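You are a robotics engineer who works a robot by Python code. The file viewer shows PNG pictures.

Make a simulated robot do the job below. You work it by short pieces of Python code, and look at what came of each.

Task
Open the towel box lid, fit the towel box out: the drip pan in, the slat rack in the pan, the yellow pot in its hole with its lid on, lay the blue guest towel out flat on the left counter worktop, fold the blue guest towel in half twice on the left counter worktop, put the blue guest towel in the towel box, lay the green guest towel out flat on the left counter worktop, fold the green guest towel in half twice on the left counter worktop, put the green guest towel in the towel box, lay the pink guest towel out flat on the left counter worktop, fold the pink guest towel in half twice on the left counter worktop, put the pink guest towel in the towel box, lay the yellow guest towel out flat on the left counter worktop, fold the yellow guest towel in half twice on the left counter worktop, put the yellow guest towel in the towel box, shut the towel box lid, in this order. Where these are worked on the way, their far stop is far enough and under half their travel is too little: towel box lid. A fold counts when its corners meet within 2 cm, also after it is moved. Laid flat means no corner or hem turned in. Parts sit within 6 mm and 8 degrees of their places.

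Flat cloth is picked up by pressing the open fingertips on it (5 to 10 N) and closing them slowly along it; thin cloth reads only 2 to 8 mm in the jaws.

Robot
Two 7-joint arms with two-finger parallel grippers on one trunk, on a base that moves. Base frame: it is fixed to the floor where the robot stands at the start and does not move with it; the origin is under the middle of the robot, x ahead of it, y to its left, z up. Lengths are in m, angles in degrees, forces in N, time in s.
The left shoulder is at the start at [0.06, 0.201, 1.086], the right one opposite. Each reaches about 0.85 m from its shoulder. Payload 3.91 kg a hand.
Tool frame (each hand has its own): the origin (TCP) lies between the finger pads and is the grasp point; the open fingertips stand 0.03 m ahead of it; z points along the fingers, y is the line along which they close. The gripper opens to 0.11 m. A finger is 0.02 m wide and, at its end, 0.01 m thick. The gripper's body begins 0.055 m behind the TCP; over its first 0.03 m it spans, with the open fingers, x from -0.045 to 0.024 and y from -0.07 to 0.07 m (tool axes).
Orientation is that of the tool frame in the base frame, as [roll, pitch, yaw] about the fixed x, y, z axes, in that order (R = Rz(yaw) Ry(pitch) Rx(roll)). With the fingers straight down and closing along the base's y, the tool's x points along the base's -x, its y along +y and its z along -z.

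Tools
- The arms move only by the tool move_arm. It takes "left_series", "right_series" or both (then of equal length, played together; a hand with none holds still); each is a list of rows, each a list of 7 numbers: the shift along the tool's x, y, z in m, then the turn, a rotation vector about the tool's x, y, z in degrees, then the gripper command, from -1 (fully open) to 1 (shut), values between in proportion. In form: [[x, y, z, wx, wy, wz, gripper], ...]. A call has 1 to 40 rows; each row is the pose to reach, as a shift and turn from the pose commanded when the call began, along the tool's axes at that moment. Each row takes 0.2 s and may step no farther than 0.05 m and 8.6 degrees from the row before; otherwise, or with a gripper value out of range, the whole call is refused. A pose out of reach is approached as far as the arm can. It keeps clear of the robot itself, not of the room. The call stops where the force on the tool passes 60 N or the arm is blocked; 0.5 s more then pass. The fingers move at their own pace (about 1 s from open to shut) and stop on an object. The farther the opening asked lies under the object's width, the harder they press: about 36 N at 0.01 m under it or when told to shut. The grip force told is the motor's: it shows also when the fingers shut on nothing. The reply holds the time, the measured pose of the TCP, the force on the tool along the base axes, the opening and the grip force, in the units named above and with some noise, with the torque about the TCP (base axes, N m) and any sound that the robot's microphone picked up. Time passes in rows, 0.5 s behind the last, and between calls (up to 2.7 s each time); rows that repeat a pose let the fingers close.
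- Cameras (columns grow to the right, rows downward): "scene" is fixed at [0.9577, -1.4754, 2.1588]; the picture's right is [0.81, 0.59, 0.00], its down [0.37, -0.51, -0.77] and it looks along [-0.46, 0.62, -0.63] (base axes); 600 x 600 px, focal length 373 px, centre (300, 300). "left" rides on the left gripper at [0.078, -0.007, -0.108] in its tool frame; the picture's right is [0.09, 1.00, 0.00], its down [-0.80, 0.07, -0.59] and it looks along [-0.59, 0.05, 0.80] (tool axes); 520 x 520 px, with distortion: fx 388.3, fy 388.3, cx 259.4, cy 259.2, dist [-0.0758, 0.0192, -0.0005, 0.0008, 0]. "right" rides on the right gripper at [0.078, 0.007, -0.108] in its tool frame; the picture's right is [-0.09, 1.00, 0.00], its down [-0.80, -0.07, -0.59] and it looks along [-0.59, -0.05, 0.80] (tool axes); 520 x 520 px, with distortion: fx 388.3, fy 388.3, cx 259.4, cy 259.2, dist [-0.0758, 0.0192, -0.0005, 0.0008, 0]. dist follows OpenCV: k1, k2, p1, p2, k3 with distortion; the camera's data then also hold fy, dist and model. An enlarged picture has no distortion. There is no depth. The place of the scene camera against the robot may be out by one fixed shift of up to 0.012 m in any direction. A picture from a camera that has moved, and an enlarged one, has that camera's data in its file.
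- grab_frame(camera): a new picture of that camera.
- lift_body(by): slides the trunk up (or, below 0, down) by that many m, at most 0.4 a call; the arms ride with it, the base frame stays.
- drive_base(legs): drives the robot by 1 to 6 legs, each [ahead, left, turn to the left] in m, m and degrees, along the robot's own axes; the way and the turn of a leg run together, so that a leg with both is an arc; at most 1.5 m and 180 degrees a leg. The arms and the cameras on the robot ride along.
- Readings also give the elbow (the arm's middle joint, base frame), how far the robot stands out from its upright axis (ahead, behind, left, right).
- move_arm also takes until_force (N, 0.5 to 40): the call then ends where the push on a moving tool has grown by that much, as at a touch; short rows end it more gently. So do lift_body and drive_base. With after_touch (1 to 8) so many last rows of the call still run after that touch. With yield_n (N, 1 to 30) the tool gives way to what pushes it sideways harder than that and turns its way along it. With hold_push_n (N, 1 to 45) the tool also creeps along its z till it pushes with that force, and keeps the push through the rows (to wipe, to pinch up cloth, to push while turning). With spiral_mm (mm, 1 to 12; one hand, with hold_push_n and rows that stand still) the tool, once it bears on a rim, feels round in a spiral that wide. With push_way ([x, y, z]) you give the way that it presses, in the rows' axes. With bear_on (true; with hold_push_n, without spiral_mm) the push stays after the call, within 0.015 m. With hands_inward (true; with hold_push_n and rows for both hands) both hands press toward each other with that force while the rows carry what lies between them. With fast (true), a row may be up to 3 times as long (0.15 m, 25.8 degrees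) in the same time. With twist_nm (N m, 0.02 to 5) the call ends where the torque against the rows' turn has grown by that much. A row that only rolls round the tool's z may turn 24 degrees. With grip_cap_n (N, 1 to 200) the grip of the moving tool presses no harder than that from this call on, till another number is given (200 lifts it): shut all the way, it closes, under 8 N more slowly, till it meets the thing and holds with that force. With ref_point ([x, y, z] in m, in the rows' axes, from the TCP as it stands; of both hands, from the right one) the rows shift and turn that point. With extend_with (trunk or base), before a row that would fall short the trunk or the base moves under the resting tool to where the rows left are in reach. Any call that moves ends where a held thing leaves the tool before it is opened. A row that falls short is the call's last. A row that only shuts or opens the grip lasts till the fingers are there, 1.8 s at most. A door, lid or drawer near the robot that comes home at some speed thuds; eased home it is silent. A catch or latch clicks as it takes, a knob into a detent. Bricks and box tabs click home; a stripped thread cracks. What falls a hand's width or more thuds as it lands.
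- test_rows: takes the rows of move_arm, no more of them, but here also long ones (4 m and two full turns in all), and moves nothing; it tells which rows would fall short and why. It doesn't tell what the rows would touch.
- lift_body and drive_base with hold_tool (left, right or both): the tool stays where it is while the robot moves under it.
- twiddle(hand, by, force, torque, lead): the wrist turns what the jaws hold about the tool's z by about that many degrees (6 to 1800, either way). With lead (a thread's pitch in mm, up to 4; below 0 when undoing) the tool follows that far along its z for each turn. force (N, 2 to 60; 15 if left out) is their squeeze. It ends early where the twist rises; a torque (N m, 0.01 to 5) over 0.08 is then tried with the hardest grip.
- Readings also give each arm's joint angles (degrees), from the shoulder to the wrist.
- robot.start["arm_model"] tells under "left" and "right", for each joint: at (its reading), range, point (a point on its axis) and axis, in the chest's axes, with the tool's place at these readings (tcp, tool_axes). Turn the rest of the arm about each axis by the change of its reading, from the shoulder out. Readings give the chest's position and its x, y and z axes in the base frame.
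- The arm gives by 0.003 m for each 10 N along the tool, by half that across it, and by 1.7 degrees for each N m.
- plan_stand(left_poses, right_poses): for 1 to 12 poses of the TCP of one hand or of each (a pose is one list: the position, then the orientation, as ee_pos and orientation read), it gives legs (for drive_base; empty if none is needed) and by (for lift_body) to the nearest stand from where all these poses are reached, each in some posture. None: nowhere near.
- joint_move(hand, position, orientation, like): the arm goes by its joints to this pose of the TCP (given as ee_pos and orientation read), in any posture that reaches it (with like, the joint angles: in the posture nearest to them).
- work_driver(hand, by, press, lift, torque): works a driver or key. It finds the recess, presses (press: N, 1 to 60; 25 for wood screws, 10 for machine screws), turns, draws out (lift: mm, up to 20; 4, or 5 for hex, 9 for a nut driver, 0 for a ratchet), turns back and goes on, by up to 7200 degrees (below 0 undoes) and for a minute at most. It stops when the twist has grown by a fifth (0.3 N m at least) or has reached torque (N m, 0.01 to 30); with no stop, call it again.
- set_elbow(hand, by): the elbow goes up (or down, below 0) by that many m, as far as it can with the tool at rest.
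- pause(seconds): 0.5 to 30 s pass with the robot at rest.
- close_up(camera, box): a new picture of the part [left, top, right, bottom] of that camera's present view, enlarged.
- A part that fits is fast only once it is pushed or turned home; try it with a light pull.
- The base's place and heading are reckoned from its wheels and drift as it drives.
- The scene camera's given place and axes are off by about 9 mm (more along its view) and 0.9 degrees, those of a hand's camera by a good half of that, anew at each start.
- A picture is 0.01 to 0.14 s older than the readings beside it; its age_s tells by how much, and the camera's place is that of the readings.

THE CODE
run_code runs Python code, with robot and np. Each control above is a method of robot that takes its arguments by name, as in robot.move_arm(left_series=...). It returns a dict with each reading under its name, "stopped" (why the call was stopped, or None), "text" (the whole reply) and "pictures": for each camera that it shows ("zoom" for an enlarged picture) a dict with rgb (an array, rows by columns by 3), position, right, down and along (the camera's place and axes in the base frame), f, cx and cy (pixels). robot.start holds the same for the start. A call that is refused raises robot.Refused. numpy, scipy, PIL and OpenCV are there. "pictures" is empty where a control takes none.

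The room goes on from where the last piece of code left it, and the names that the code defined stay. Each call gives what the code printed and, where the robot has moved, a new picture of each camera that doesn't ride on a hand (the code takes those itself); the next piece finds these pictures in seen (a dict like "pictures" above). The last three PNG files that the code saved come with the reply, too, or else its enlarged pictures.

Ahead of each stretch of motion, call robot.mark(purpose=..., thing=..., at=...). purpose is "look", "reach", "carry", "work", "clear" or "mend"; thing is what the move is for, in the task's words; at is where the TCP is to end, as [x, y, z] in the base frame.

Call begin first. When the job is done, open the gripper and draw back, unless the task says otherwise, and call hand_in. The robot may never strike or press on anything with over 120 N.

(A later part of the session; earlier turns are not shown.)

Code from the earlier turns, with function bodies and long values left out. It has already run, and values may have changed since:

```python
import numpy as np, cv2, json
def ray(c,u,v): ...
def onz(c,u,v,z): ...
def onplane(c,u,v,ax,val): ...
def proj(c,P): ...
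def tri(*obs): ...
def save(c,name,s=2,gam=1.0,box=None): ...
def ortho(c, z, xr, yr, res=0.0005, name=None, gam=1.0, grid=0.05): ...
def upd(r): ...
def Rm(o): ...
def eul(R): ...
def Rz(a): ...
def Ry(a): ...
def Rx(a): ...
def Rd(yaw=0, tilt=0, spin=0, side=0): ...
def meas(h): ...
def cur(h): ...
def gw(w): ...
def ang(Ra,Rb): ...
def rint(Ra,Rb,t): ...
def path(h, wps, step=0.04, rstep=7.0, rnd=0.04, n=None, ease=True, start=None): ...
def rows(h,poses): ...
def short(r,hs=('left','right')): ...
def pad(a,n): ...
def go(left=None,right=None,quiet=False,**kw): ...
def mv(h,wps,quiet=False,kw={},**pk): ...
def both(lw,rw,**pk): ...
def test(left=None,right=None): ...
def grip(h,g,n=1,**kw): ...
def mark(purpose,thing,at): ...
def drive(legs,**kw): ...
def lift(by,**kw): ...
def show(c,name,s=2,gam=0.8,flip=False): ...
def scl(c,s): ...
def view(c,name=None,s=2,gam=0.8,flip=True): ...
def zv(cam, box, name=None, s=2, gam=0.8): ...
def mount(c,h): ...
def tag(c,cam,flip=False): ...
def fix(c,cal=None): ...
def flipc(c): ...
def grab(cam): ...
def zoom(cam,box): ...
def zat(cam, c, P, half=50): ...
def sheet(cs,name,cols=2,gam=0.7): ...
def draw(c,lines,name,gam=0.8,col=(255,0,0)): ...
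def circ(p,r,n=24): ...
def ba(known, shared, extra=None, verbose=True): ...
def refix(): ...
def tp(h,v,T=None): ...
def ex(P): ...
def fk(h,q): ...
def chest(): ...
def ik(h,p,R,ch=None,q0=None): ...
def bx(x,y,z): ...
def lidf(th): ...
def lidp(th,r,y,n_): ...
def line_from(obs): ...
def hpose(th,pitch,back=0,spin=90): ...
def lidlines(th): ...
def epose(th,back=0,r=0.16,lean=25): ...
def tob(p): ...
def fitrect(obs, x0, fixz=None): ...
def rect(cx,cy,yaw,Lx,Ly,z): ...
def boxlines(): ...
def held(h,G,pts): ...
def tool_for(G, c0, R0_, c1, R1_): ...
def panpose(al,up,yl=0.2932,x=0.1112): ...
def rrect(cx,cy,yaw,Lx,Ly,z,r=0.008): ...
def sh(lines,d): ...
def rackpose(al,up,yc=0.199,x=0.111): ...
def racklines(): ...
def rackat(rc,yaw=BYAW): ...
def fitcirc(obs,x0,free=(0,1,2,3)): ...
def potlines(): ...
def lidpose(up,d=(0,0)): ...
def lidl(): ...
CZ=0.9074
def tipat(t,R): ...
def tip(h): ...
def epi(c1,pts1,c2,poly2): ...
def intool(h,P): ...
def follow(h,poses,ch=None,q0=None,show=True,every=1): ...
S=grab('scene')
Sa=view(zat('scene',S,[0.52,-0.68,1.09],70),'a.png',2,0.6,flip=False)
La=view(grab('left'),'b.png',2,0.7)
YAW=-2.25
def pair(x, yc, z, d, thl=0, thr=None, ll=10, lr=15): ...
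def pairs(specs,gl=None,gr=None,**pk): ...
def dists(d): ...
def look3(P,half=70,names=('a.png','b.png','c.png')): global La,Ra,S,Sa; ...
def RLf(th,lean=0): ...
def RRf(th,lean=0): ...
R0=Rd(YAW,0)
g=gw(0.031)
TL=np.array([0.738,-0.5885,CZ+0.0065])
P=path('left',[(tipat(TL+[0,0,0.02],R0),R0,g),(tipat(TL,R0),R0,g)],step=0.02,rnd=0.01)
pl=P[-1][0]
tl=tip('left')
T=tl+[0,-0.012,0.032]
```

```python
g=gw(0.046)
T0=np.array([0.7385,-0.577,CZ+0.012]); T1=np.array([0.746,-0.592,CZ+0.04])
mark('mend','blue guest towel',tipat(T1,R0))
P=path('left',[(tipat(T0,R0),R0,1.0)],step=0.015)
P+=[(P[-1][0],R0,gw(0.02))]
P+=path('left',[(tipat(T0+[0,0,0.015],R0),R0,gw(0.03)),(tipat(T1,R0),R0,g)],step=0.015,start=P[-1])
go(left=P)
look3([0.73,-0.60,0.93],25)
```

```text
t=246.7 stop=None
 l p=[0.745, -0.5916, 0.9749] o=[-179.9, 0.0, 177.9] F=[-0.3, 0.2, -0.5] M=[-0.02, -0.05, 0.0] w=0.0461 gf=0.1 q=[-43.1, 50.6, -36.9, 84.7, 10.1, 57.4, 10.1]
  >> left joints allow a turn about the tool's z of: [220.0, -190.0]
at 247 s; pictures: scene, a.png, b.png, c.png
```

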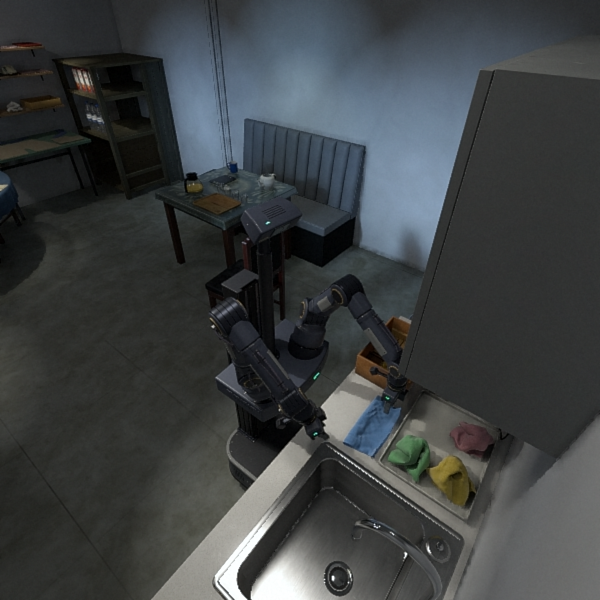

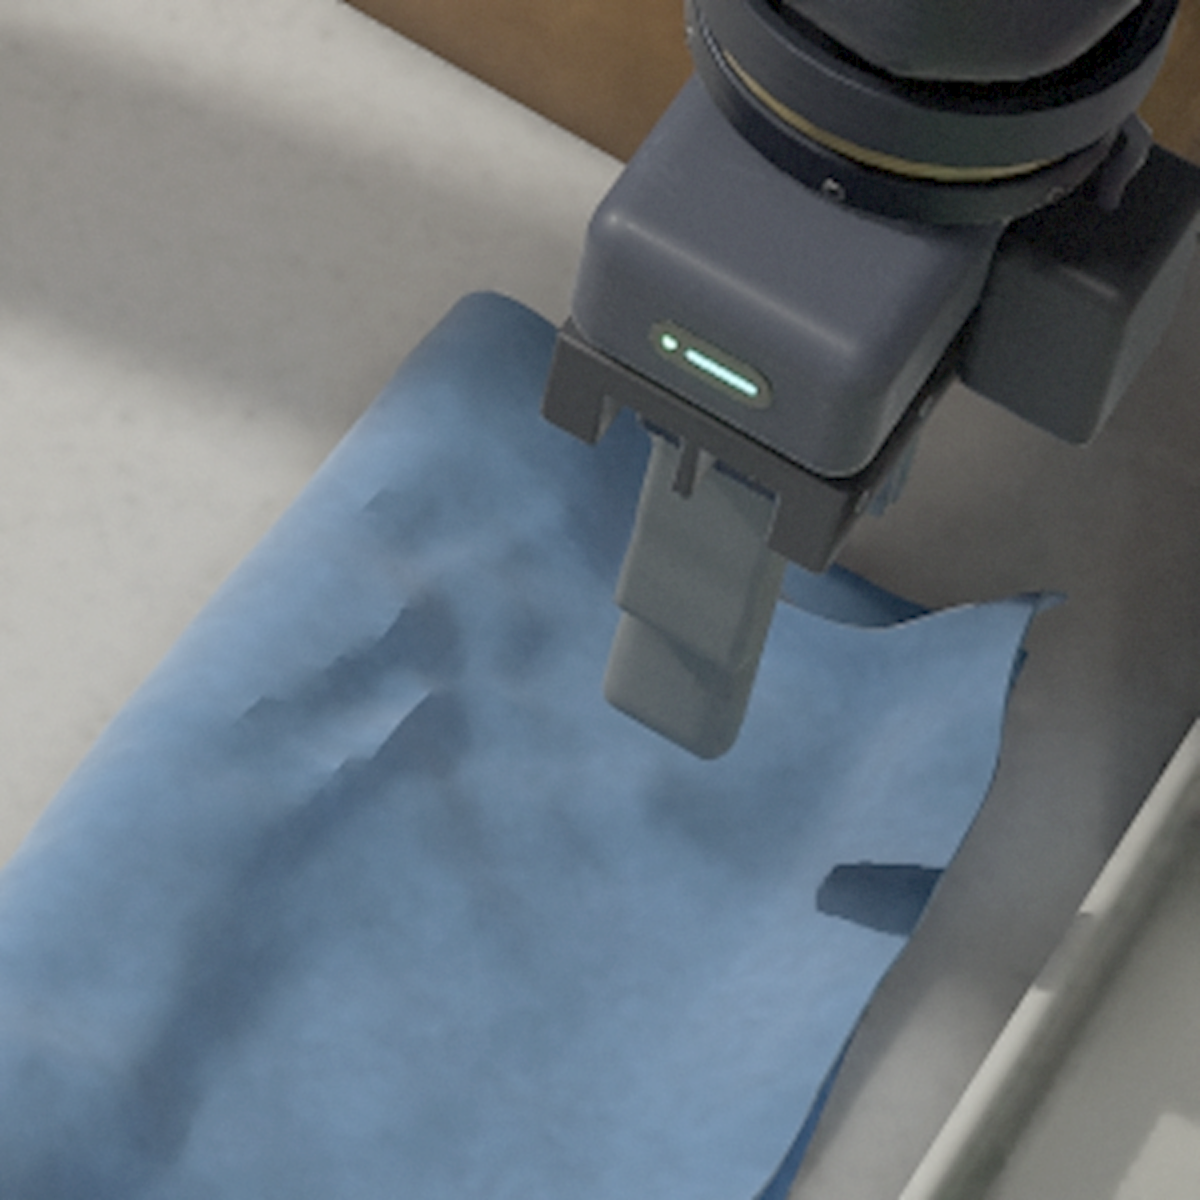

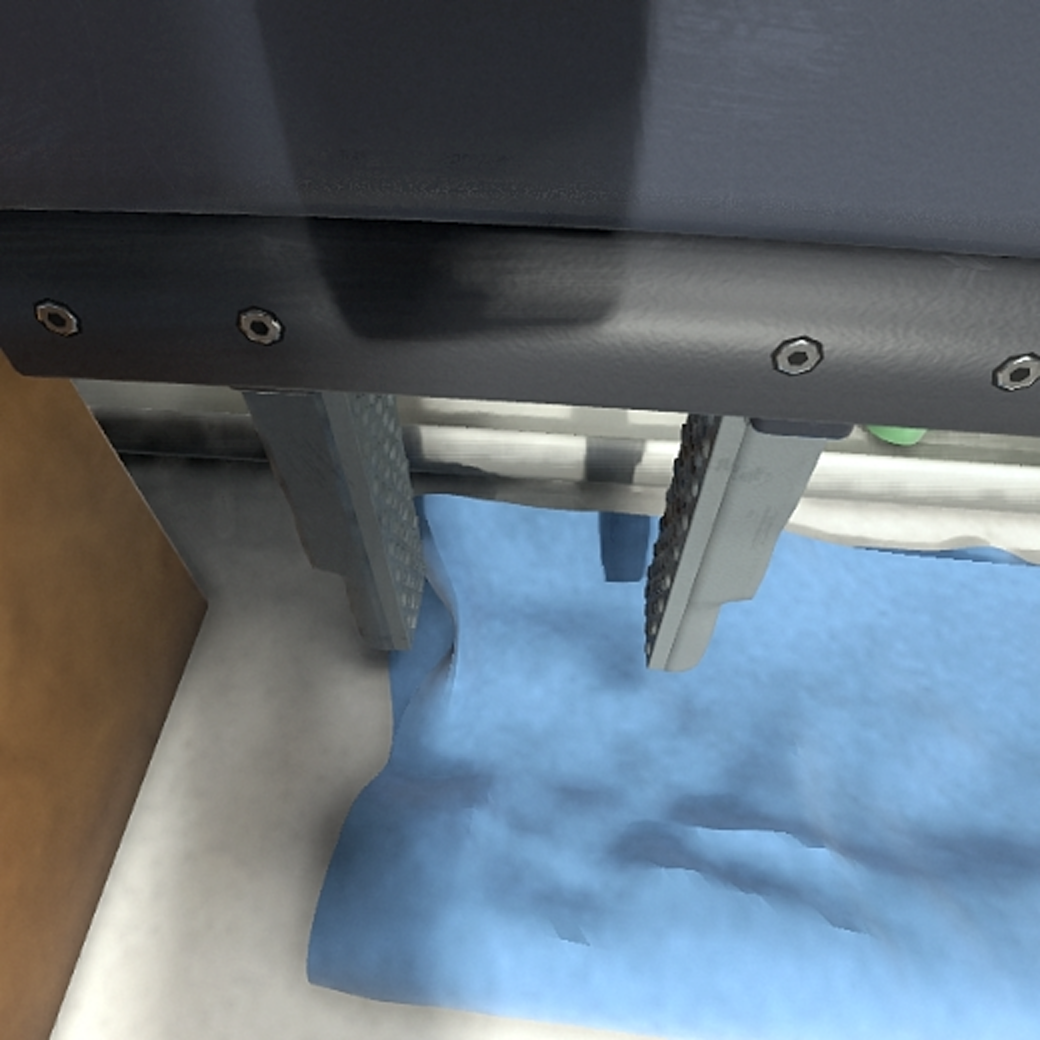

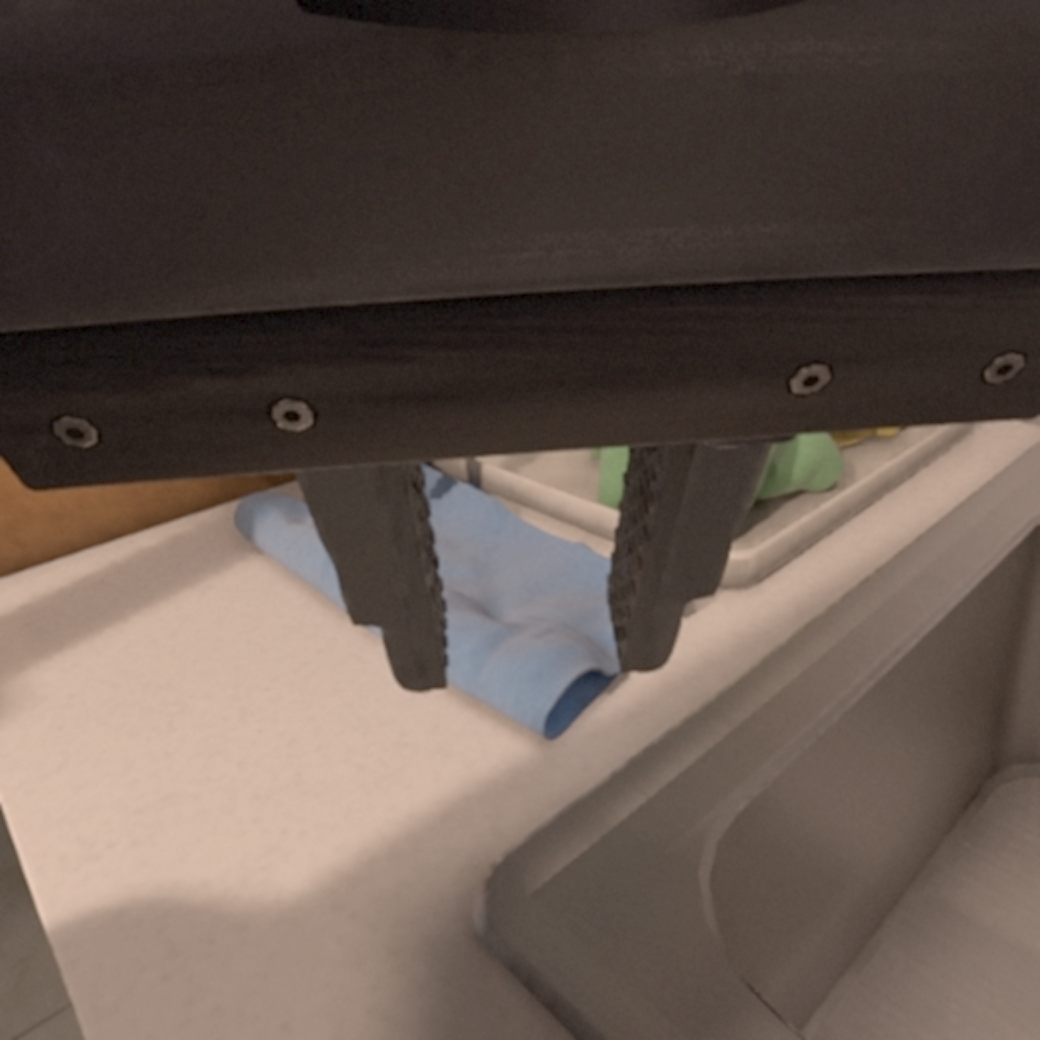

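```python
e=onz(La,390,680,CZ+0.004); print('bottom edge',e,'top hem',onz(La,457,630,CZ+0.02))
def pinch(hands,w0,force=9,n=10,keep=1.0):
    # hands: {h:(TCP,R,inward unit vector)}; the inner finger stays put while the jaws close in small steps
    d={}
    for h,(p,R,u) in hands.items():
        ws=np.linspace(w0,0.004,n+1)[1:]
        d[h]=[(p+np.array(u)*0.0003,R,gw(w0))]+[(p+np.array(u)*(0.0003+keep*(w0-w)/2),R,gw(w)) for w in ws]
        d[h].append((d[h][-1][0]+np.array(u)*0.0005,R,1.0))
    return go(**d,hold_push_n=force)
w0=0.044
TL=np.array([0.748,e[1]-0.007-w0/2,CZ+0.0055]); print(TL)
mark('reach','blue guest towel',tipat(TL,R0))
P=path('left',[(tipat(TL+[0,0.002,0.015],R0),R0,gw(w0)),(tipat(TL,R0),R0,gw(w0))],step=0.015,rnd=0.005)
go(left=P)
Lm=view(grab('left'),'d.png',2,0.9)
pinch({'left':(P[-1][0],R0,[0,-1,0])},w0,9,10,0.8)
look3([0.73,-0.61,0.93],25)
```

```text
bottom edge [ 0.7444 -0.5583  0.9114] top hem [ 0.7503 -0.575   0.9274]
[ 0.748  -0.5873  0.9129]
t=247.8 stop=None
 l p=[0.7472, -0.5866, 0.9423] o=[-179.9, 0.0, 177.9] F=[-0.1, 0.2, 3.4] M=[0.06, -0.01, 0.0] w=0.0428 gf=0.0 q=[-40.6, 53.4, -35.5, 85.8, 10.9, 53.0, 8.9]
  >> left joints allow a turn about the tool's z of: [220.0, -200.0]
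t=255.2 stop=None
 l p=[0.7479, -0.6035, 0.942] o=[-179.9, 0.2, 177.8] F=[-0.5, 1.4, 9.0] M=[0.07, 0.0, -0.01] w=0.0058 gf=5.7 q=[-41.7, 54.7, -34.9, 84.3, 11.1, 53.5, 10.7]
  >> left joints allow a turn about the tool's z of: [220.0, -190.0]
at 255 s; pictures: scene, a.png, b.png, c.png
```

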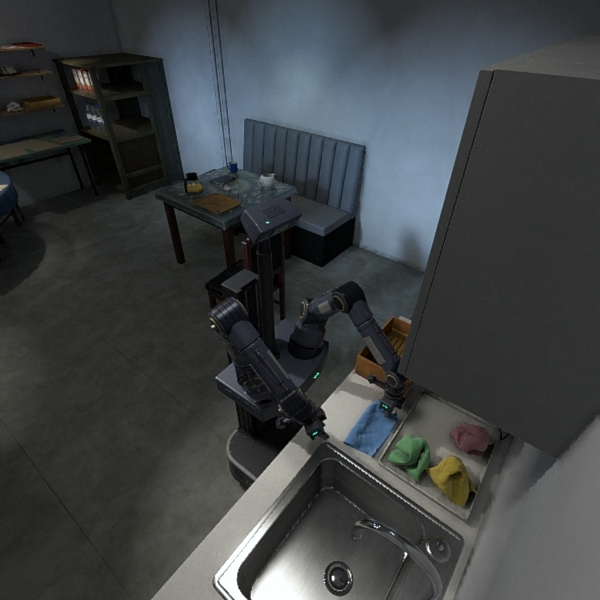

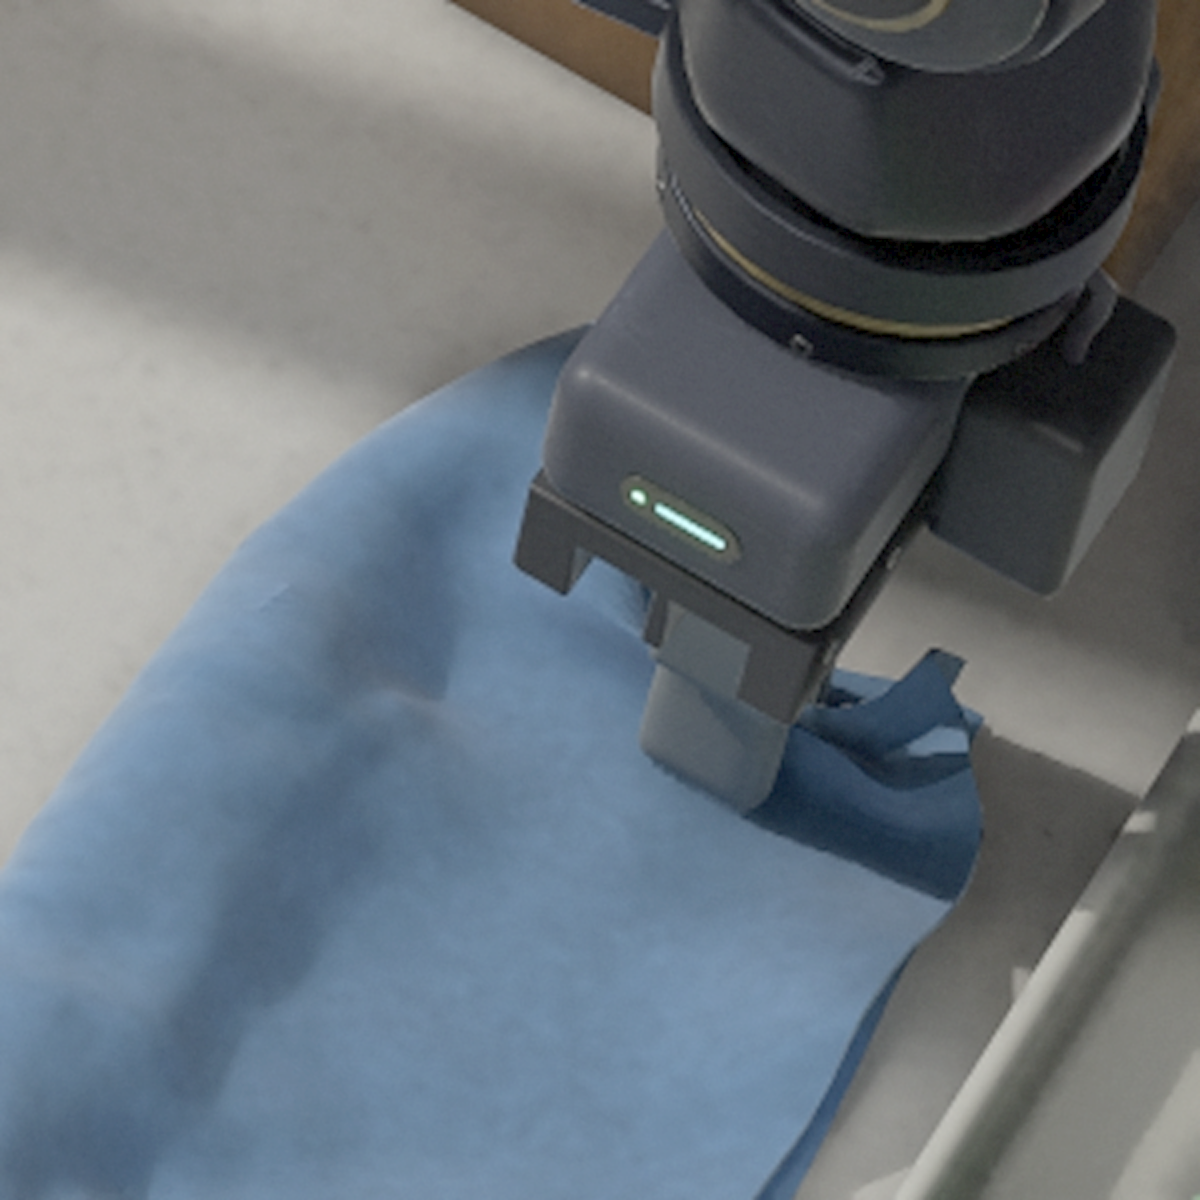

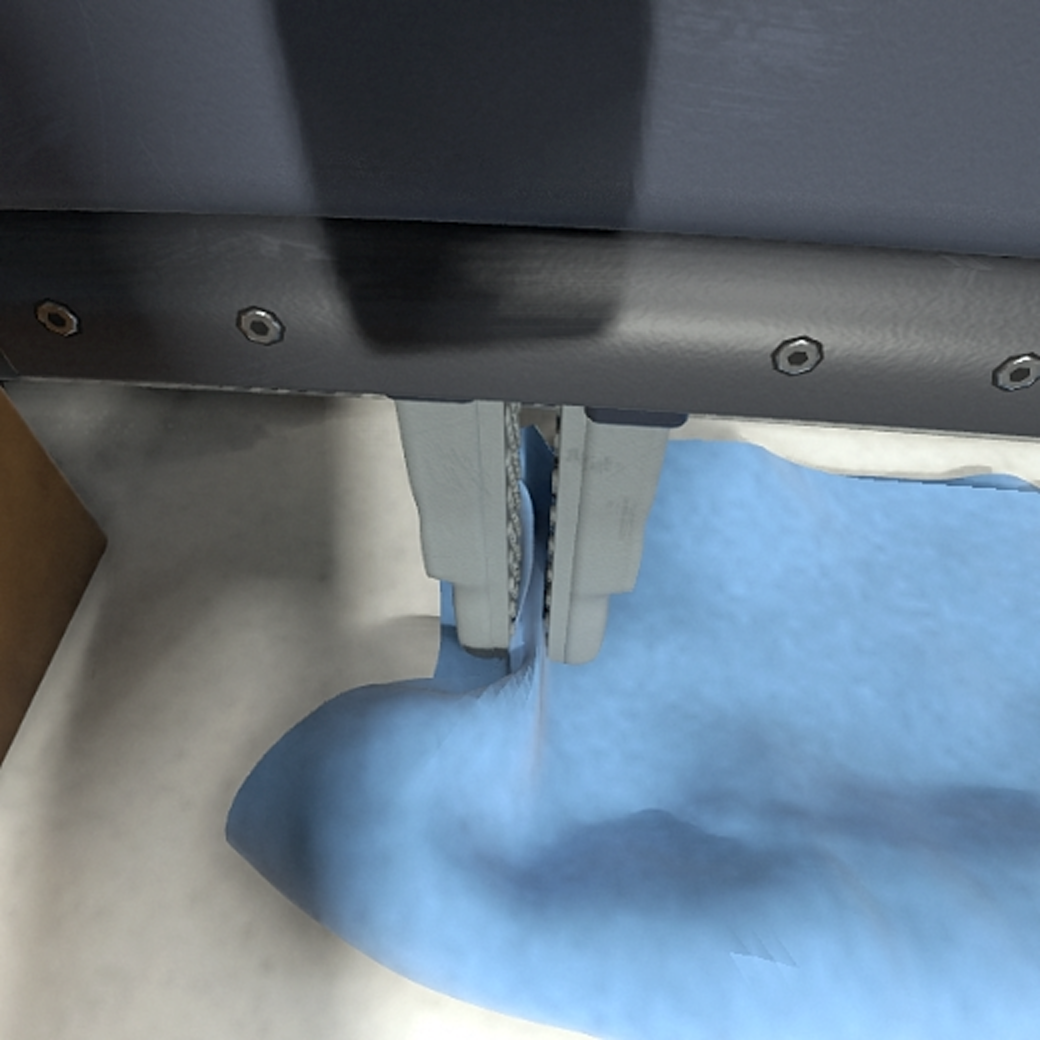

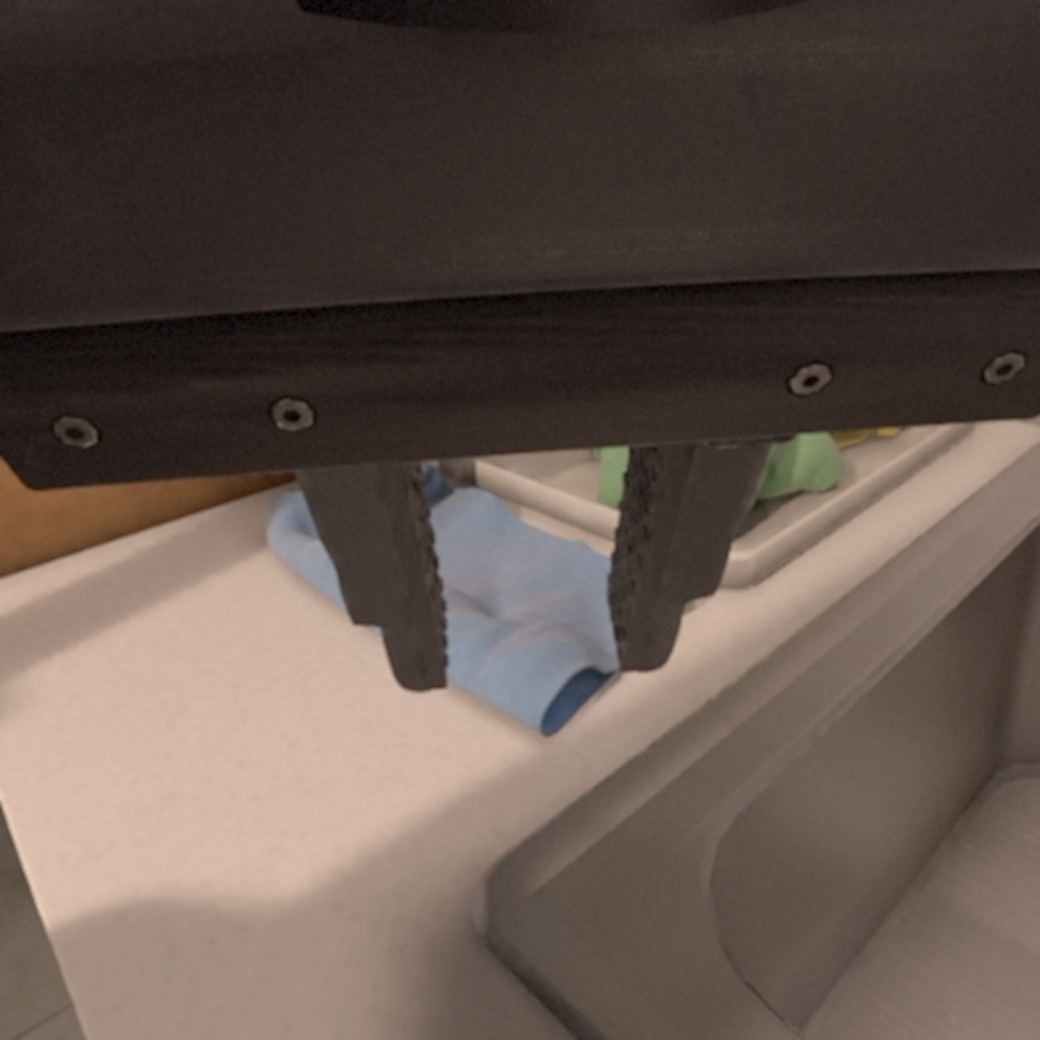

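```python
Sw=view(zat('scene',S,[0.73,-0.70,0.93],45),None,2,0.6,flip=False)
tl=tip('left'); print(tl)
def R2(side): return Rd(YAW,0,0,side)
T1=tl+[0,-0.018,0.04]; T2=tl+[-0.002,-0.068,0.068]
mark('work','blue guest towel',tipat(T2,R2(0)))
P=[(tipat(tl+[0,0,0.0005],R0),R0,1.0)]
P+=path('left',[(tipat(T1,R2(-6)),R2(-6),1.0),(tipat(T2,R2(0)),R2(0),1.0)],step=0.018,start=P[-1])
go(left=P)
look3([0.73,-0.69,0.94],42)
```

```text
[ 0.748  -0.6036  0.912 ]
t=257.3 stop=None
 l p=[0.7457, -0.6719, 1.0073] o=[-179.7, -0.1, 177.8] F=[-0.5, -0.1, -0.3] M=[0.03, -0.08, 0.01] w=0.0054 gf=4.5 q=[-47.9, 54.7, -34.2, 73.7, 10.3, 66.1, 19.2]
  >> left joints allow a turn about the tool's z of: [220.0, -180.0]
at 257 s; pictures: scene, a.png, b.png, c.png
```

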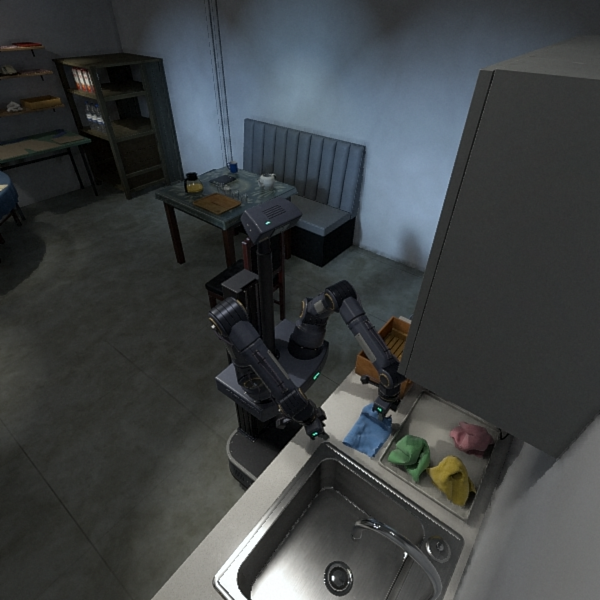

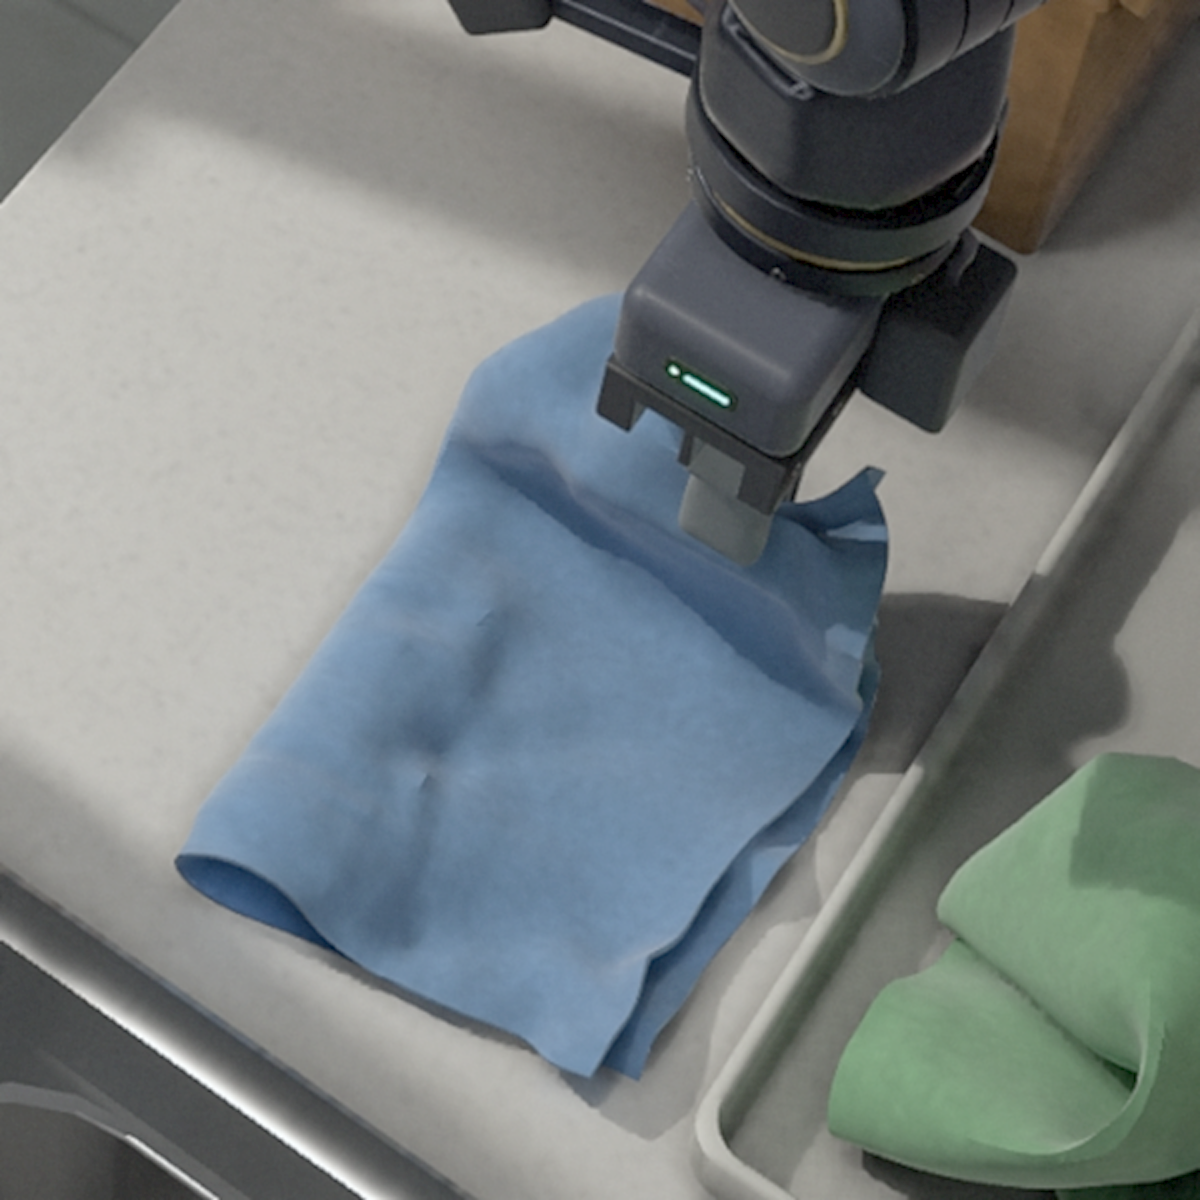

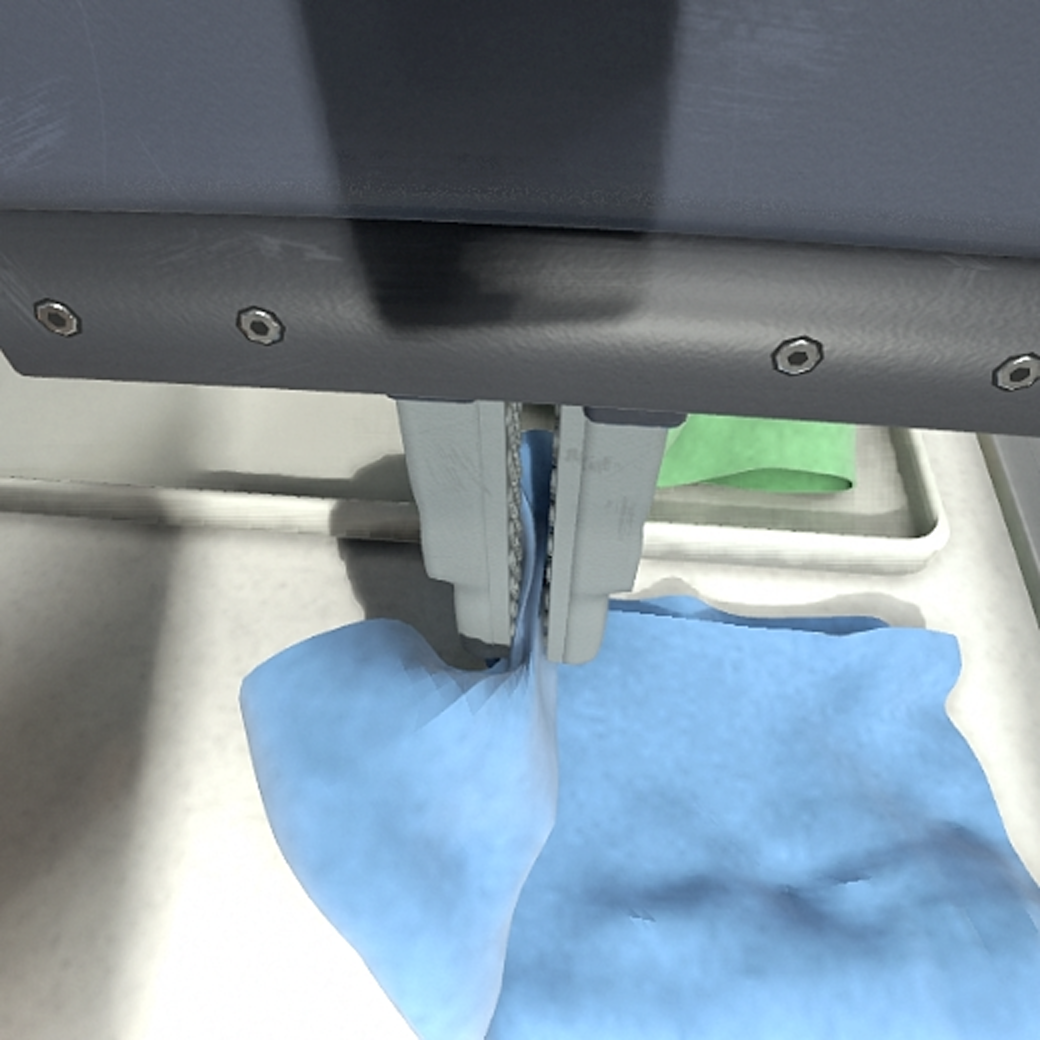

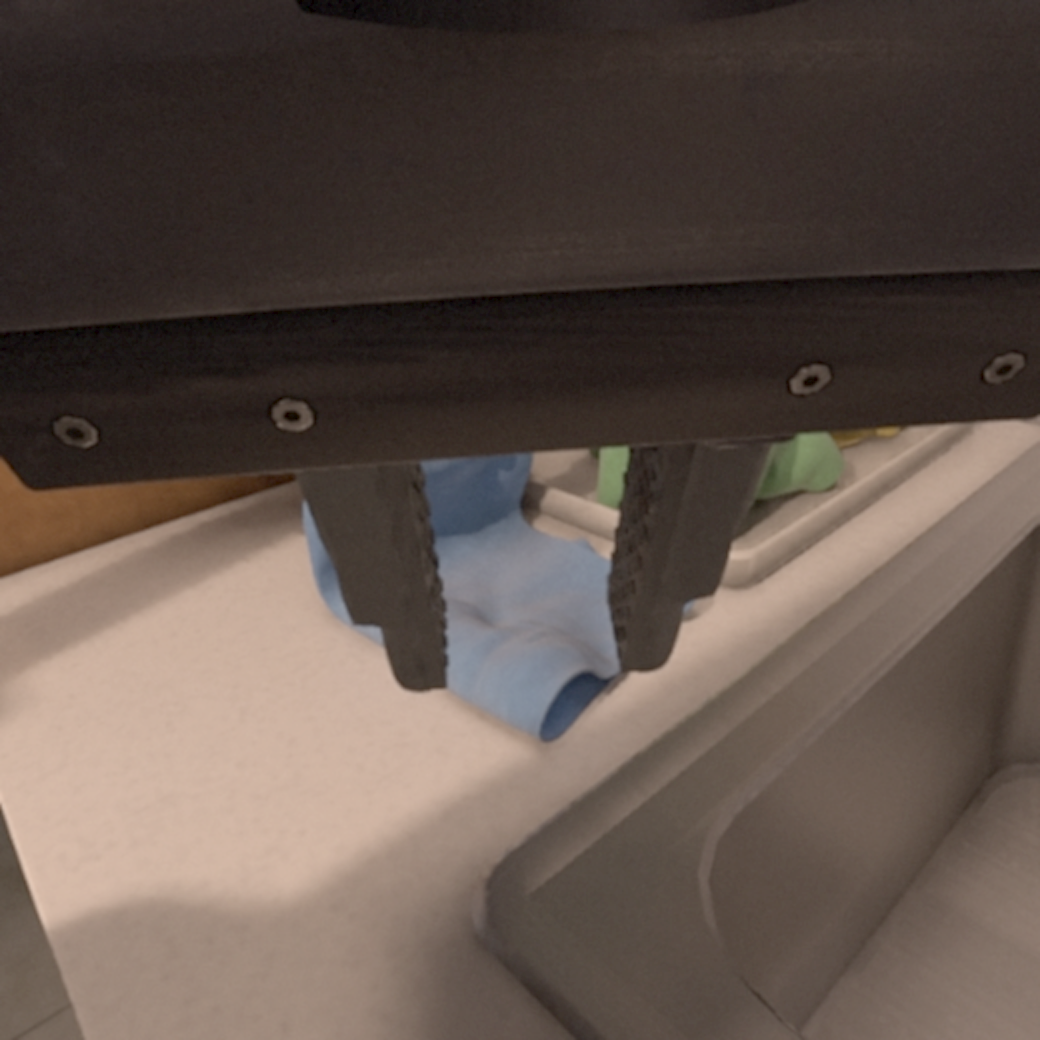

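```python
print('BR',onz(Sa,640,1079,CZ+0.004),'TR',onz(Sa,588,1076,CZ+0.015),onz(La,958,635,CZ+0.015),'loopR',onz(Sa,177,862,CZ+0.014))
def R2(side,yaw=0): return Rd(YAW+yaw,0,0,side)
Rf=R2(52,10); Tf=np.array([0.746,-0.738,CZ+0.042])
RRp=Rd(45,25)
lw=[(tipat([0.746,-0.712,CZ+0.064],R2(28,6)),R2(28,6),1.0),(tipat(Tf,Rf),Rf,1.0)]
rw=[(tipat([0.545,-0.90,CZ+0.11],RRp),RRp,gw(0.03)),(tipat([0.54,-0.905,CZ+0.11],RRp),RRp,gw(0.03))]
D=both(lw,rw,step=0.02,rstep=6); test(**D); follow('left',D['left'],every=4)
```

```text
BR [ 0.7926 -0.7846  0.9114] TR [ 0.7836 -0.7974  0.9224] [ 0.7757 -0.7954  0.9224] loopR [ 0.6751 -0.8081  0.9214]
left hand would fall short: row 9, 10, 11 (row 9: joint 6 at its end (1 is at the shoulder); short by 0.01 m and 5.0 degrees; no clear posture reaches the last pose from here; it does with the base 0.071 m ahead and -0.071 to the left; it does with the tool turned by [-19.0, -16.0, -17.0] degrees about the base axes; with extend_with the robot looks for a place from which the rows are in reach)
0 [ 0.746 -0.676  0.979] [-49.  57. -35.  70.   9.  69.  22.] 0.0 [ 0.48 -0.58  1.33]
4 [ 0.746 -0.706  0.971] [-53.  75. -40.  48.   3.  90.  35.] 0.0 [ 0.49 -0.65  1.26]
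8 [ 0.746 -0.731  0.954] [-50.  94. -48.  21.  -0. 112.  39.] 15.8 [ 0.51 -0.69  1.15]
10 [ 0.746 -0.738  0.949] [-51.  96. -51.  21.  -0. 112.  39.] 29.6 [ 0.5  -0.7   1.14]
at 257 s; pictures: scene
```

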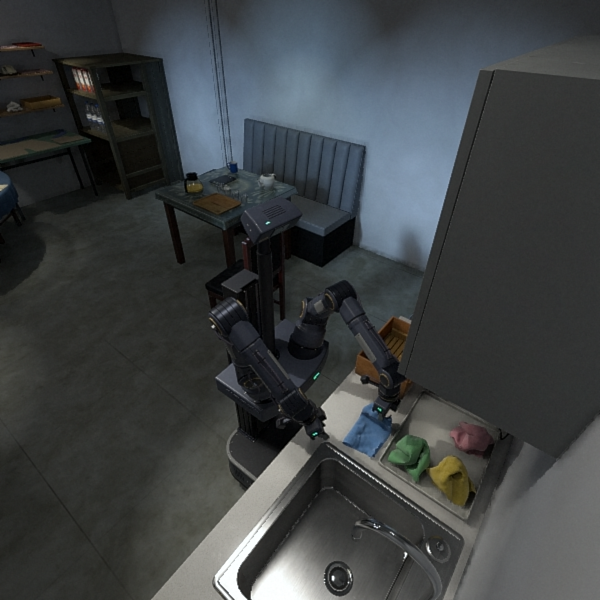

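```python
Rf=R2(36,3); Tf=np.array([0.747,-0.738,CZ+0.038])
lw=[(tipat([0.747,-0.712,CZ+0.062],R2(20,2)),R2(20,2),1.0),(tipat(Tf,Rf),Rf,1.0)]
D=both(lw,rw,step=0.02,rstep=6); r=test(**D)
if 'every row' in r['text']:
    mark('work','blue guest towel',tipat(Tf,Rf))
    go(**D)
    look3([0.73,-0.73,0.94],42)
```

```text
every row is in reach
t=259.4 stop=None
 l p=[0.7469, -0.7571, 0.9666] o=[144.2, -0.1, -179.1] F=[-0.3, -0.3, -0.4] M=[0.06, -0.02, -0.02] w=0.0054 gf=3.8 q=[-50.5, 89.3, -40.7, 27.3, -1.1, 104.2, 37.5]
 r p=[0.5301, -0.9156, 1.043] o=[179.8, 25.1, -135.3] F=[0.4, 0.5, 0.0] M=[-0.06, 0.06, 0.0] w=0.0310 gf=0.1 q=[-41.8, -22.1, -50.3, 131.0, -21.0, 48.0, -46.5]
  >> left joints allow a turn about the tool's z of: [220.0, -140.0] | right joints allow a turn about the tool's z of: [250.0, -180.0]
at 259 s; pictures: scene, a.png, b.png, c.png
```

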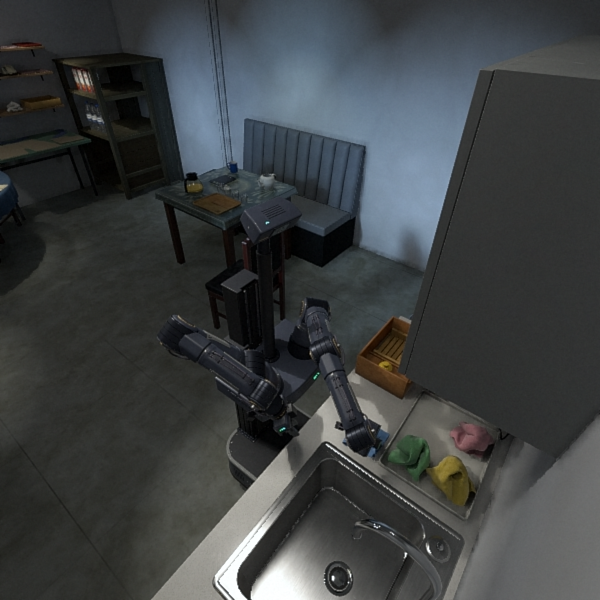

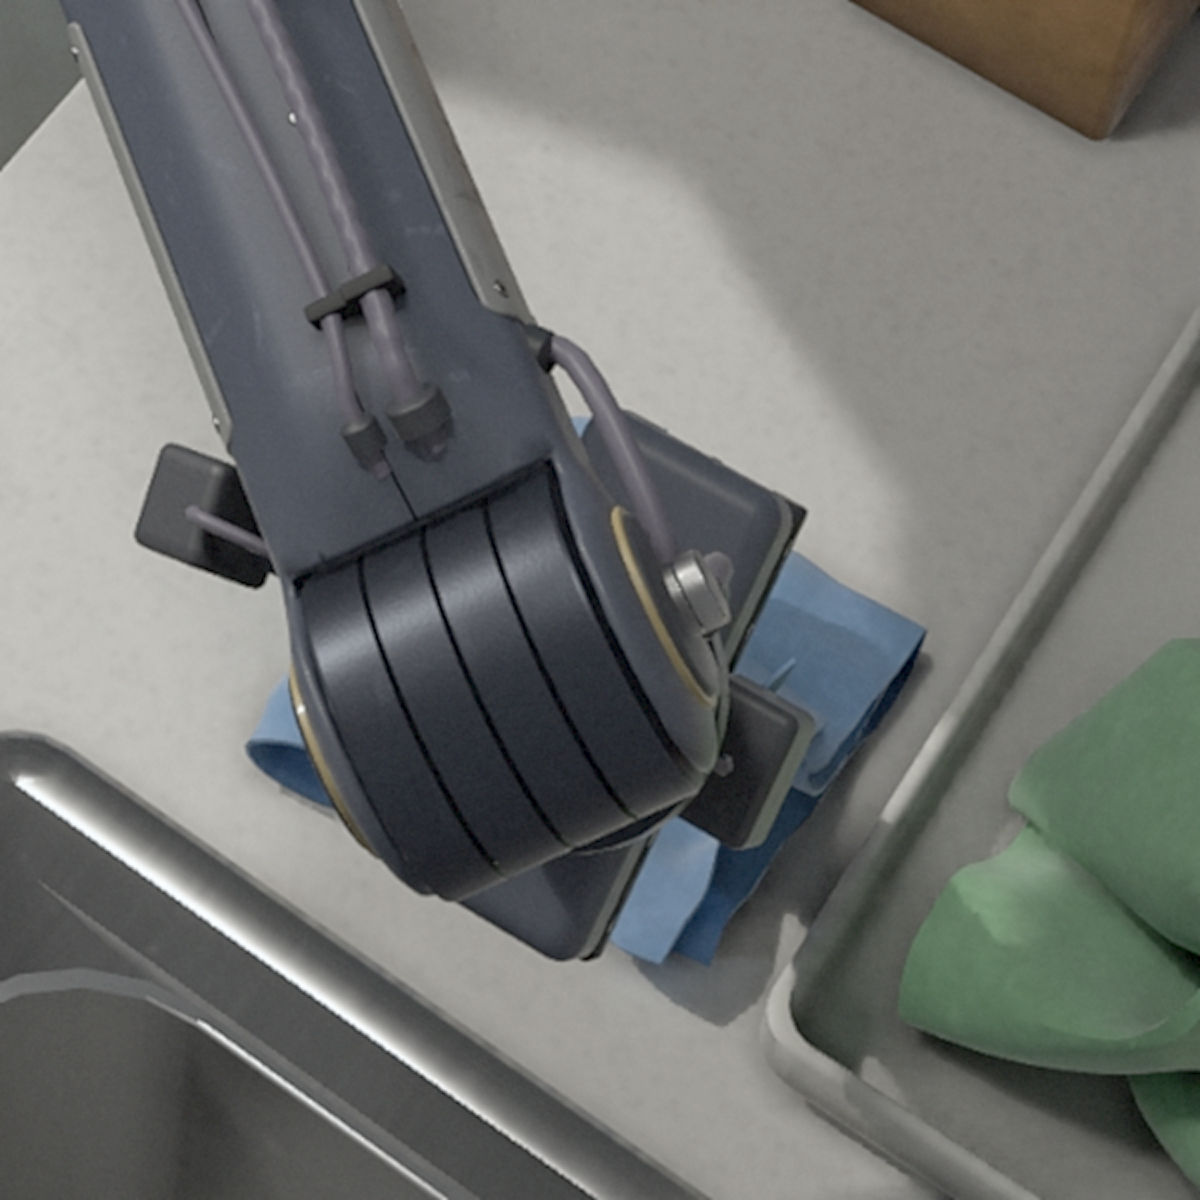

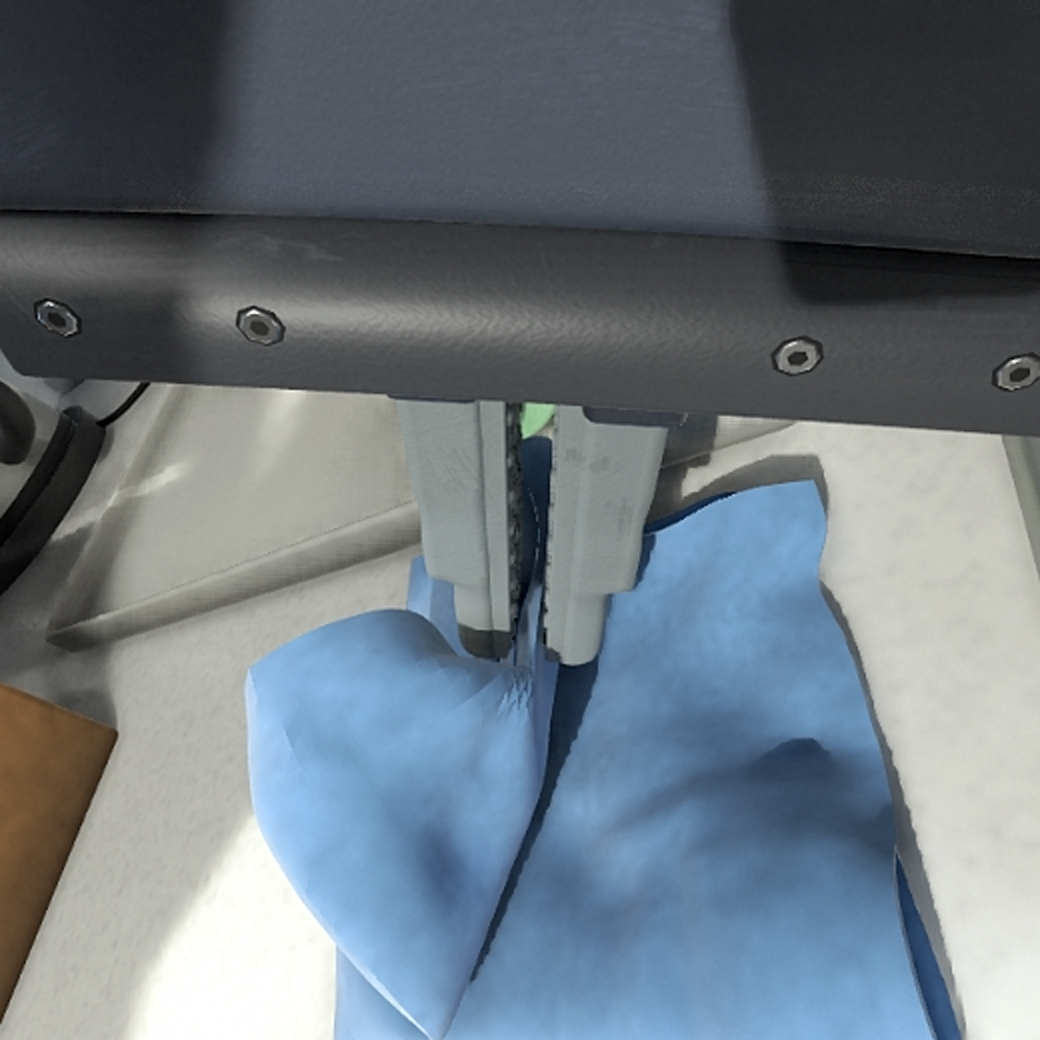

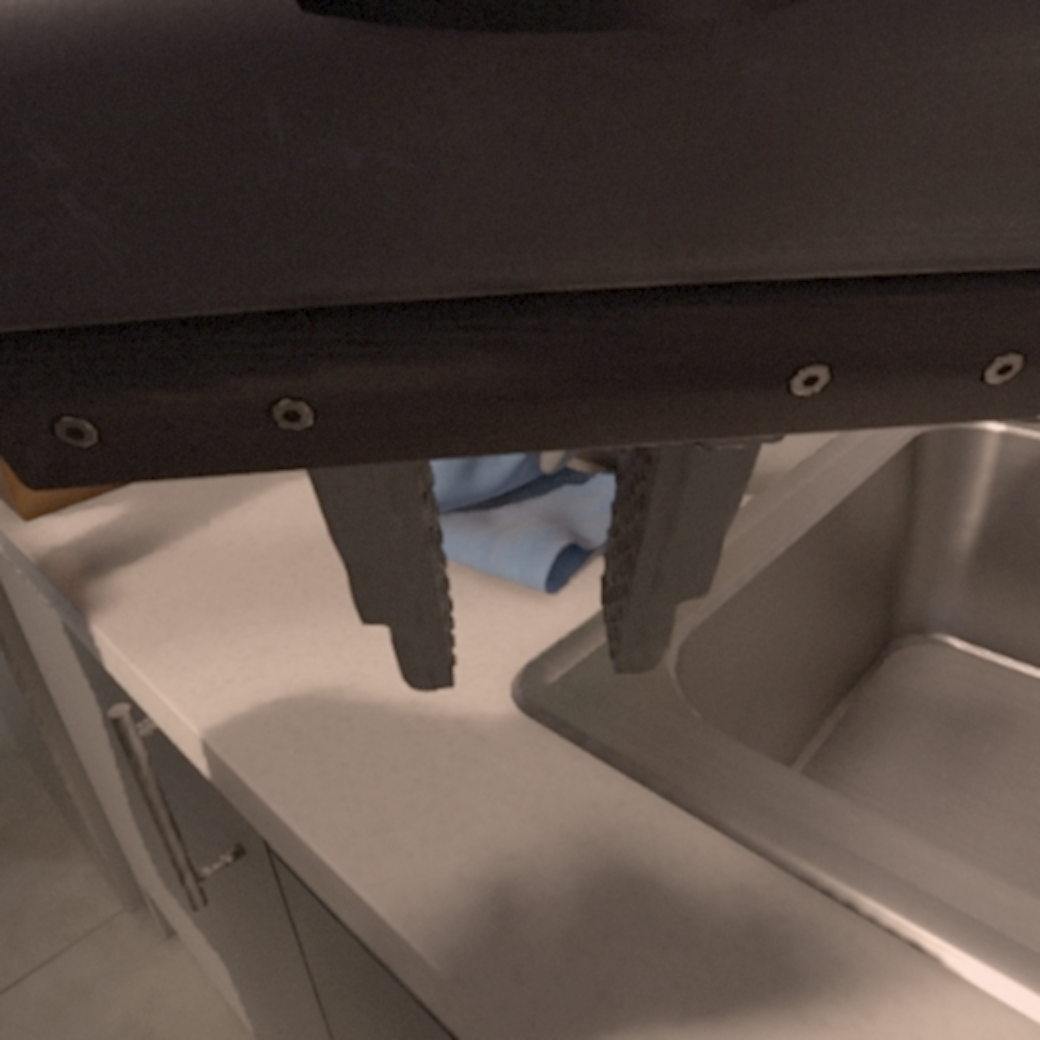

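```python
p,R=cur('left'); t=tip('left'); g=gw(0.026)
Ru=R2(0,0)
mark('clear','blue guest towel',tipat([0.70,-0.70,CZ+0.14],Ru))
P=[(p,R,g)]+path('left',[(tipat(t+[0,-0.03,0.008],R2(28,3)),R2(28,3),g),(tipat(t+[-0.01,-0.035,0.05],R2(15,2)),R2(15,2),g),(tipat([0.70,-0.70,CZ+0.14],Ru),Ru,g)],step=0.025,rnd=0.02,start=(p,R,g))
r=test(left=P)
if 'every row' in r['text']:
    go(left=P)
    look3([0.73,-0.73,0.94],36)
```

```text
every row is in reach
t=262.2 stop=None
 l p=[0.7, -0.7001, 1.0741] o=[-179.6, -0.1, 177.8] F=[-0.5, -0.1, -0.4] M=[0.03, -0.07, 0.0] w=0.0263 gf=0.1 q=[-56.6, 48.4, -35.7, 74.6, 9.2, 73.2, 25.1]
  >> left joints allow a turn about the tool's z of: [220.0, -170.0]
at 262 s; pictures: scene, a.png, b.png, c.png
```

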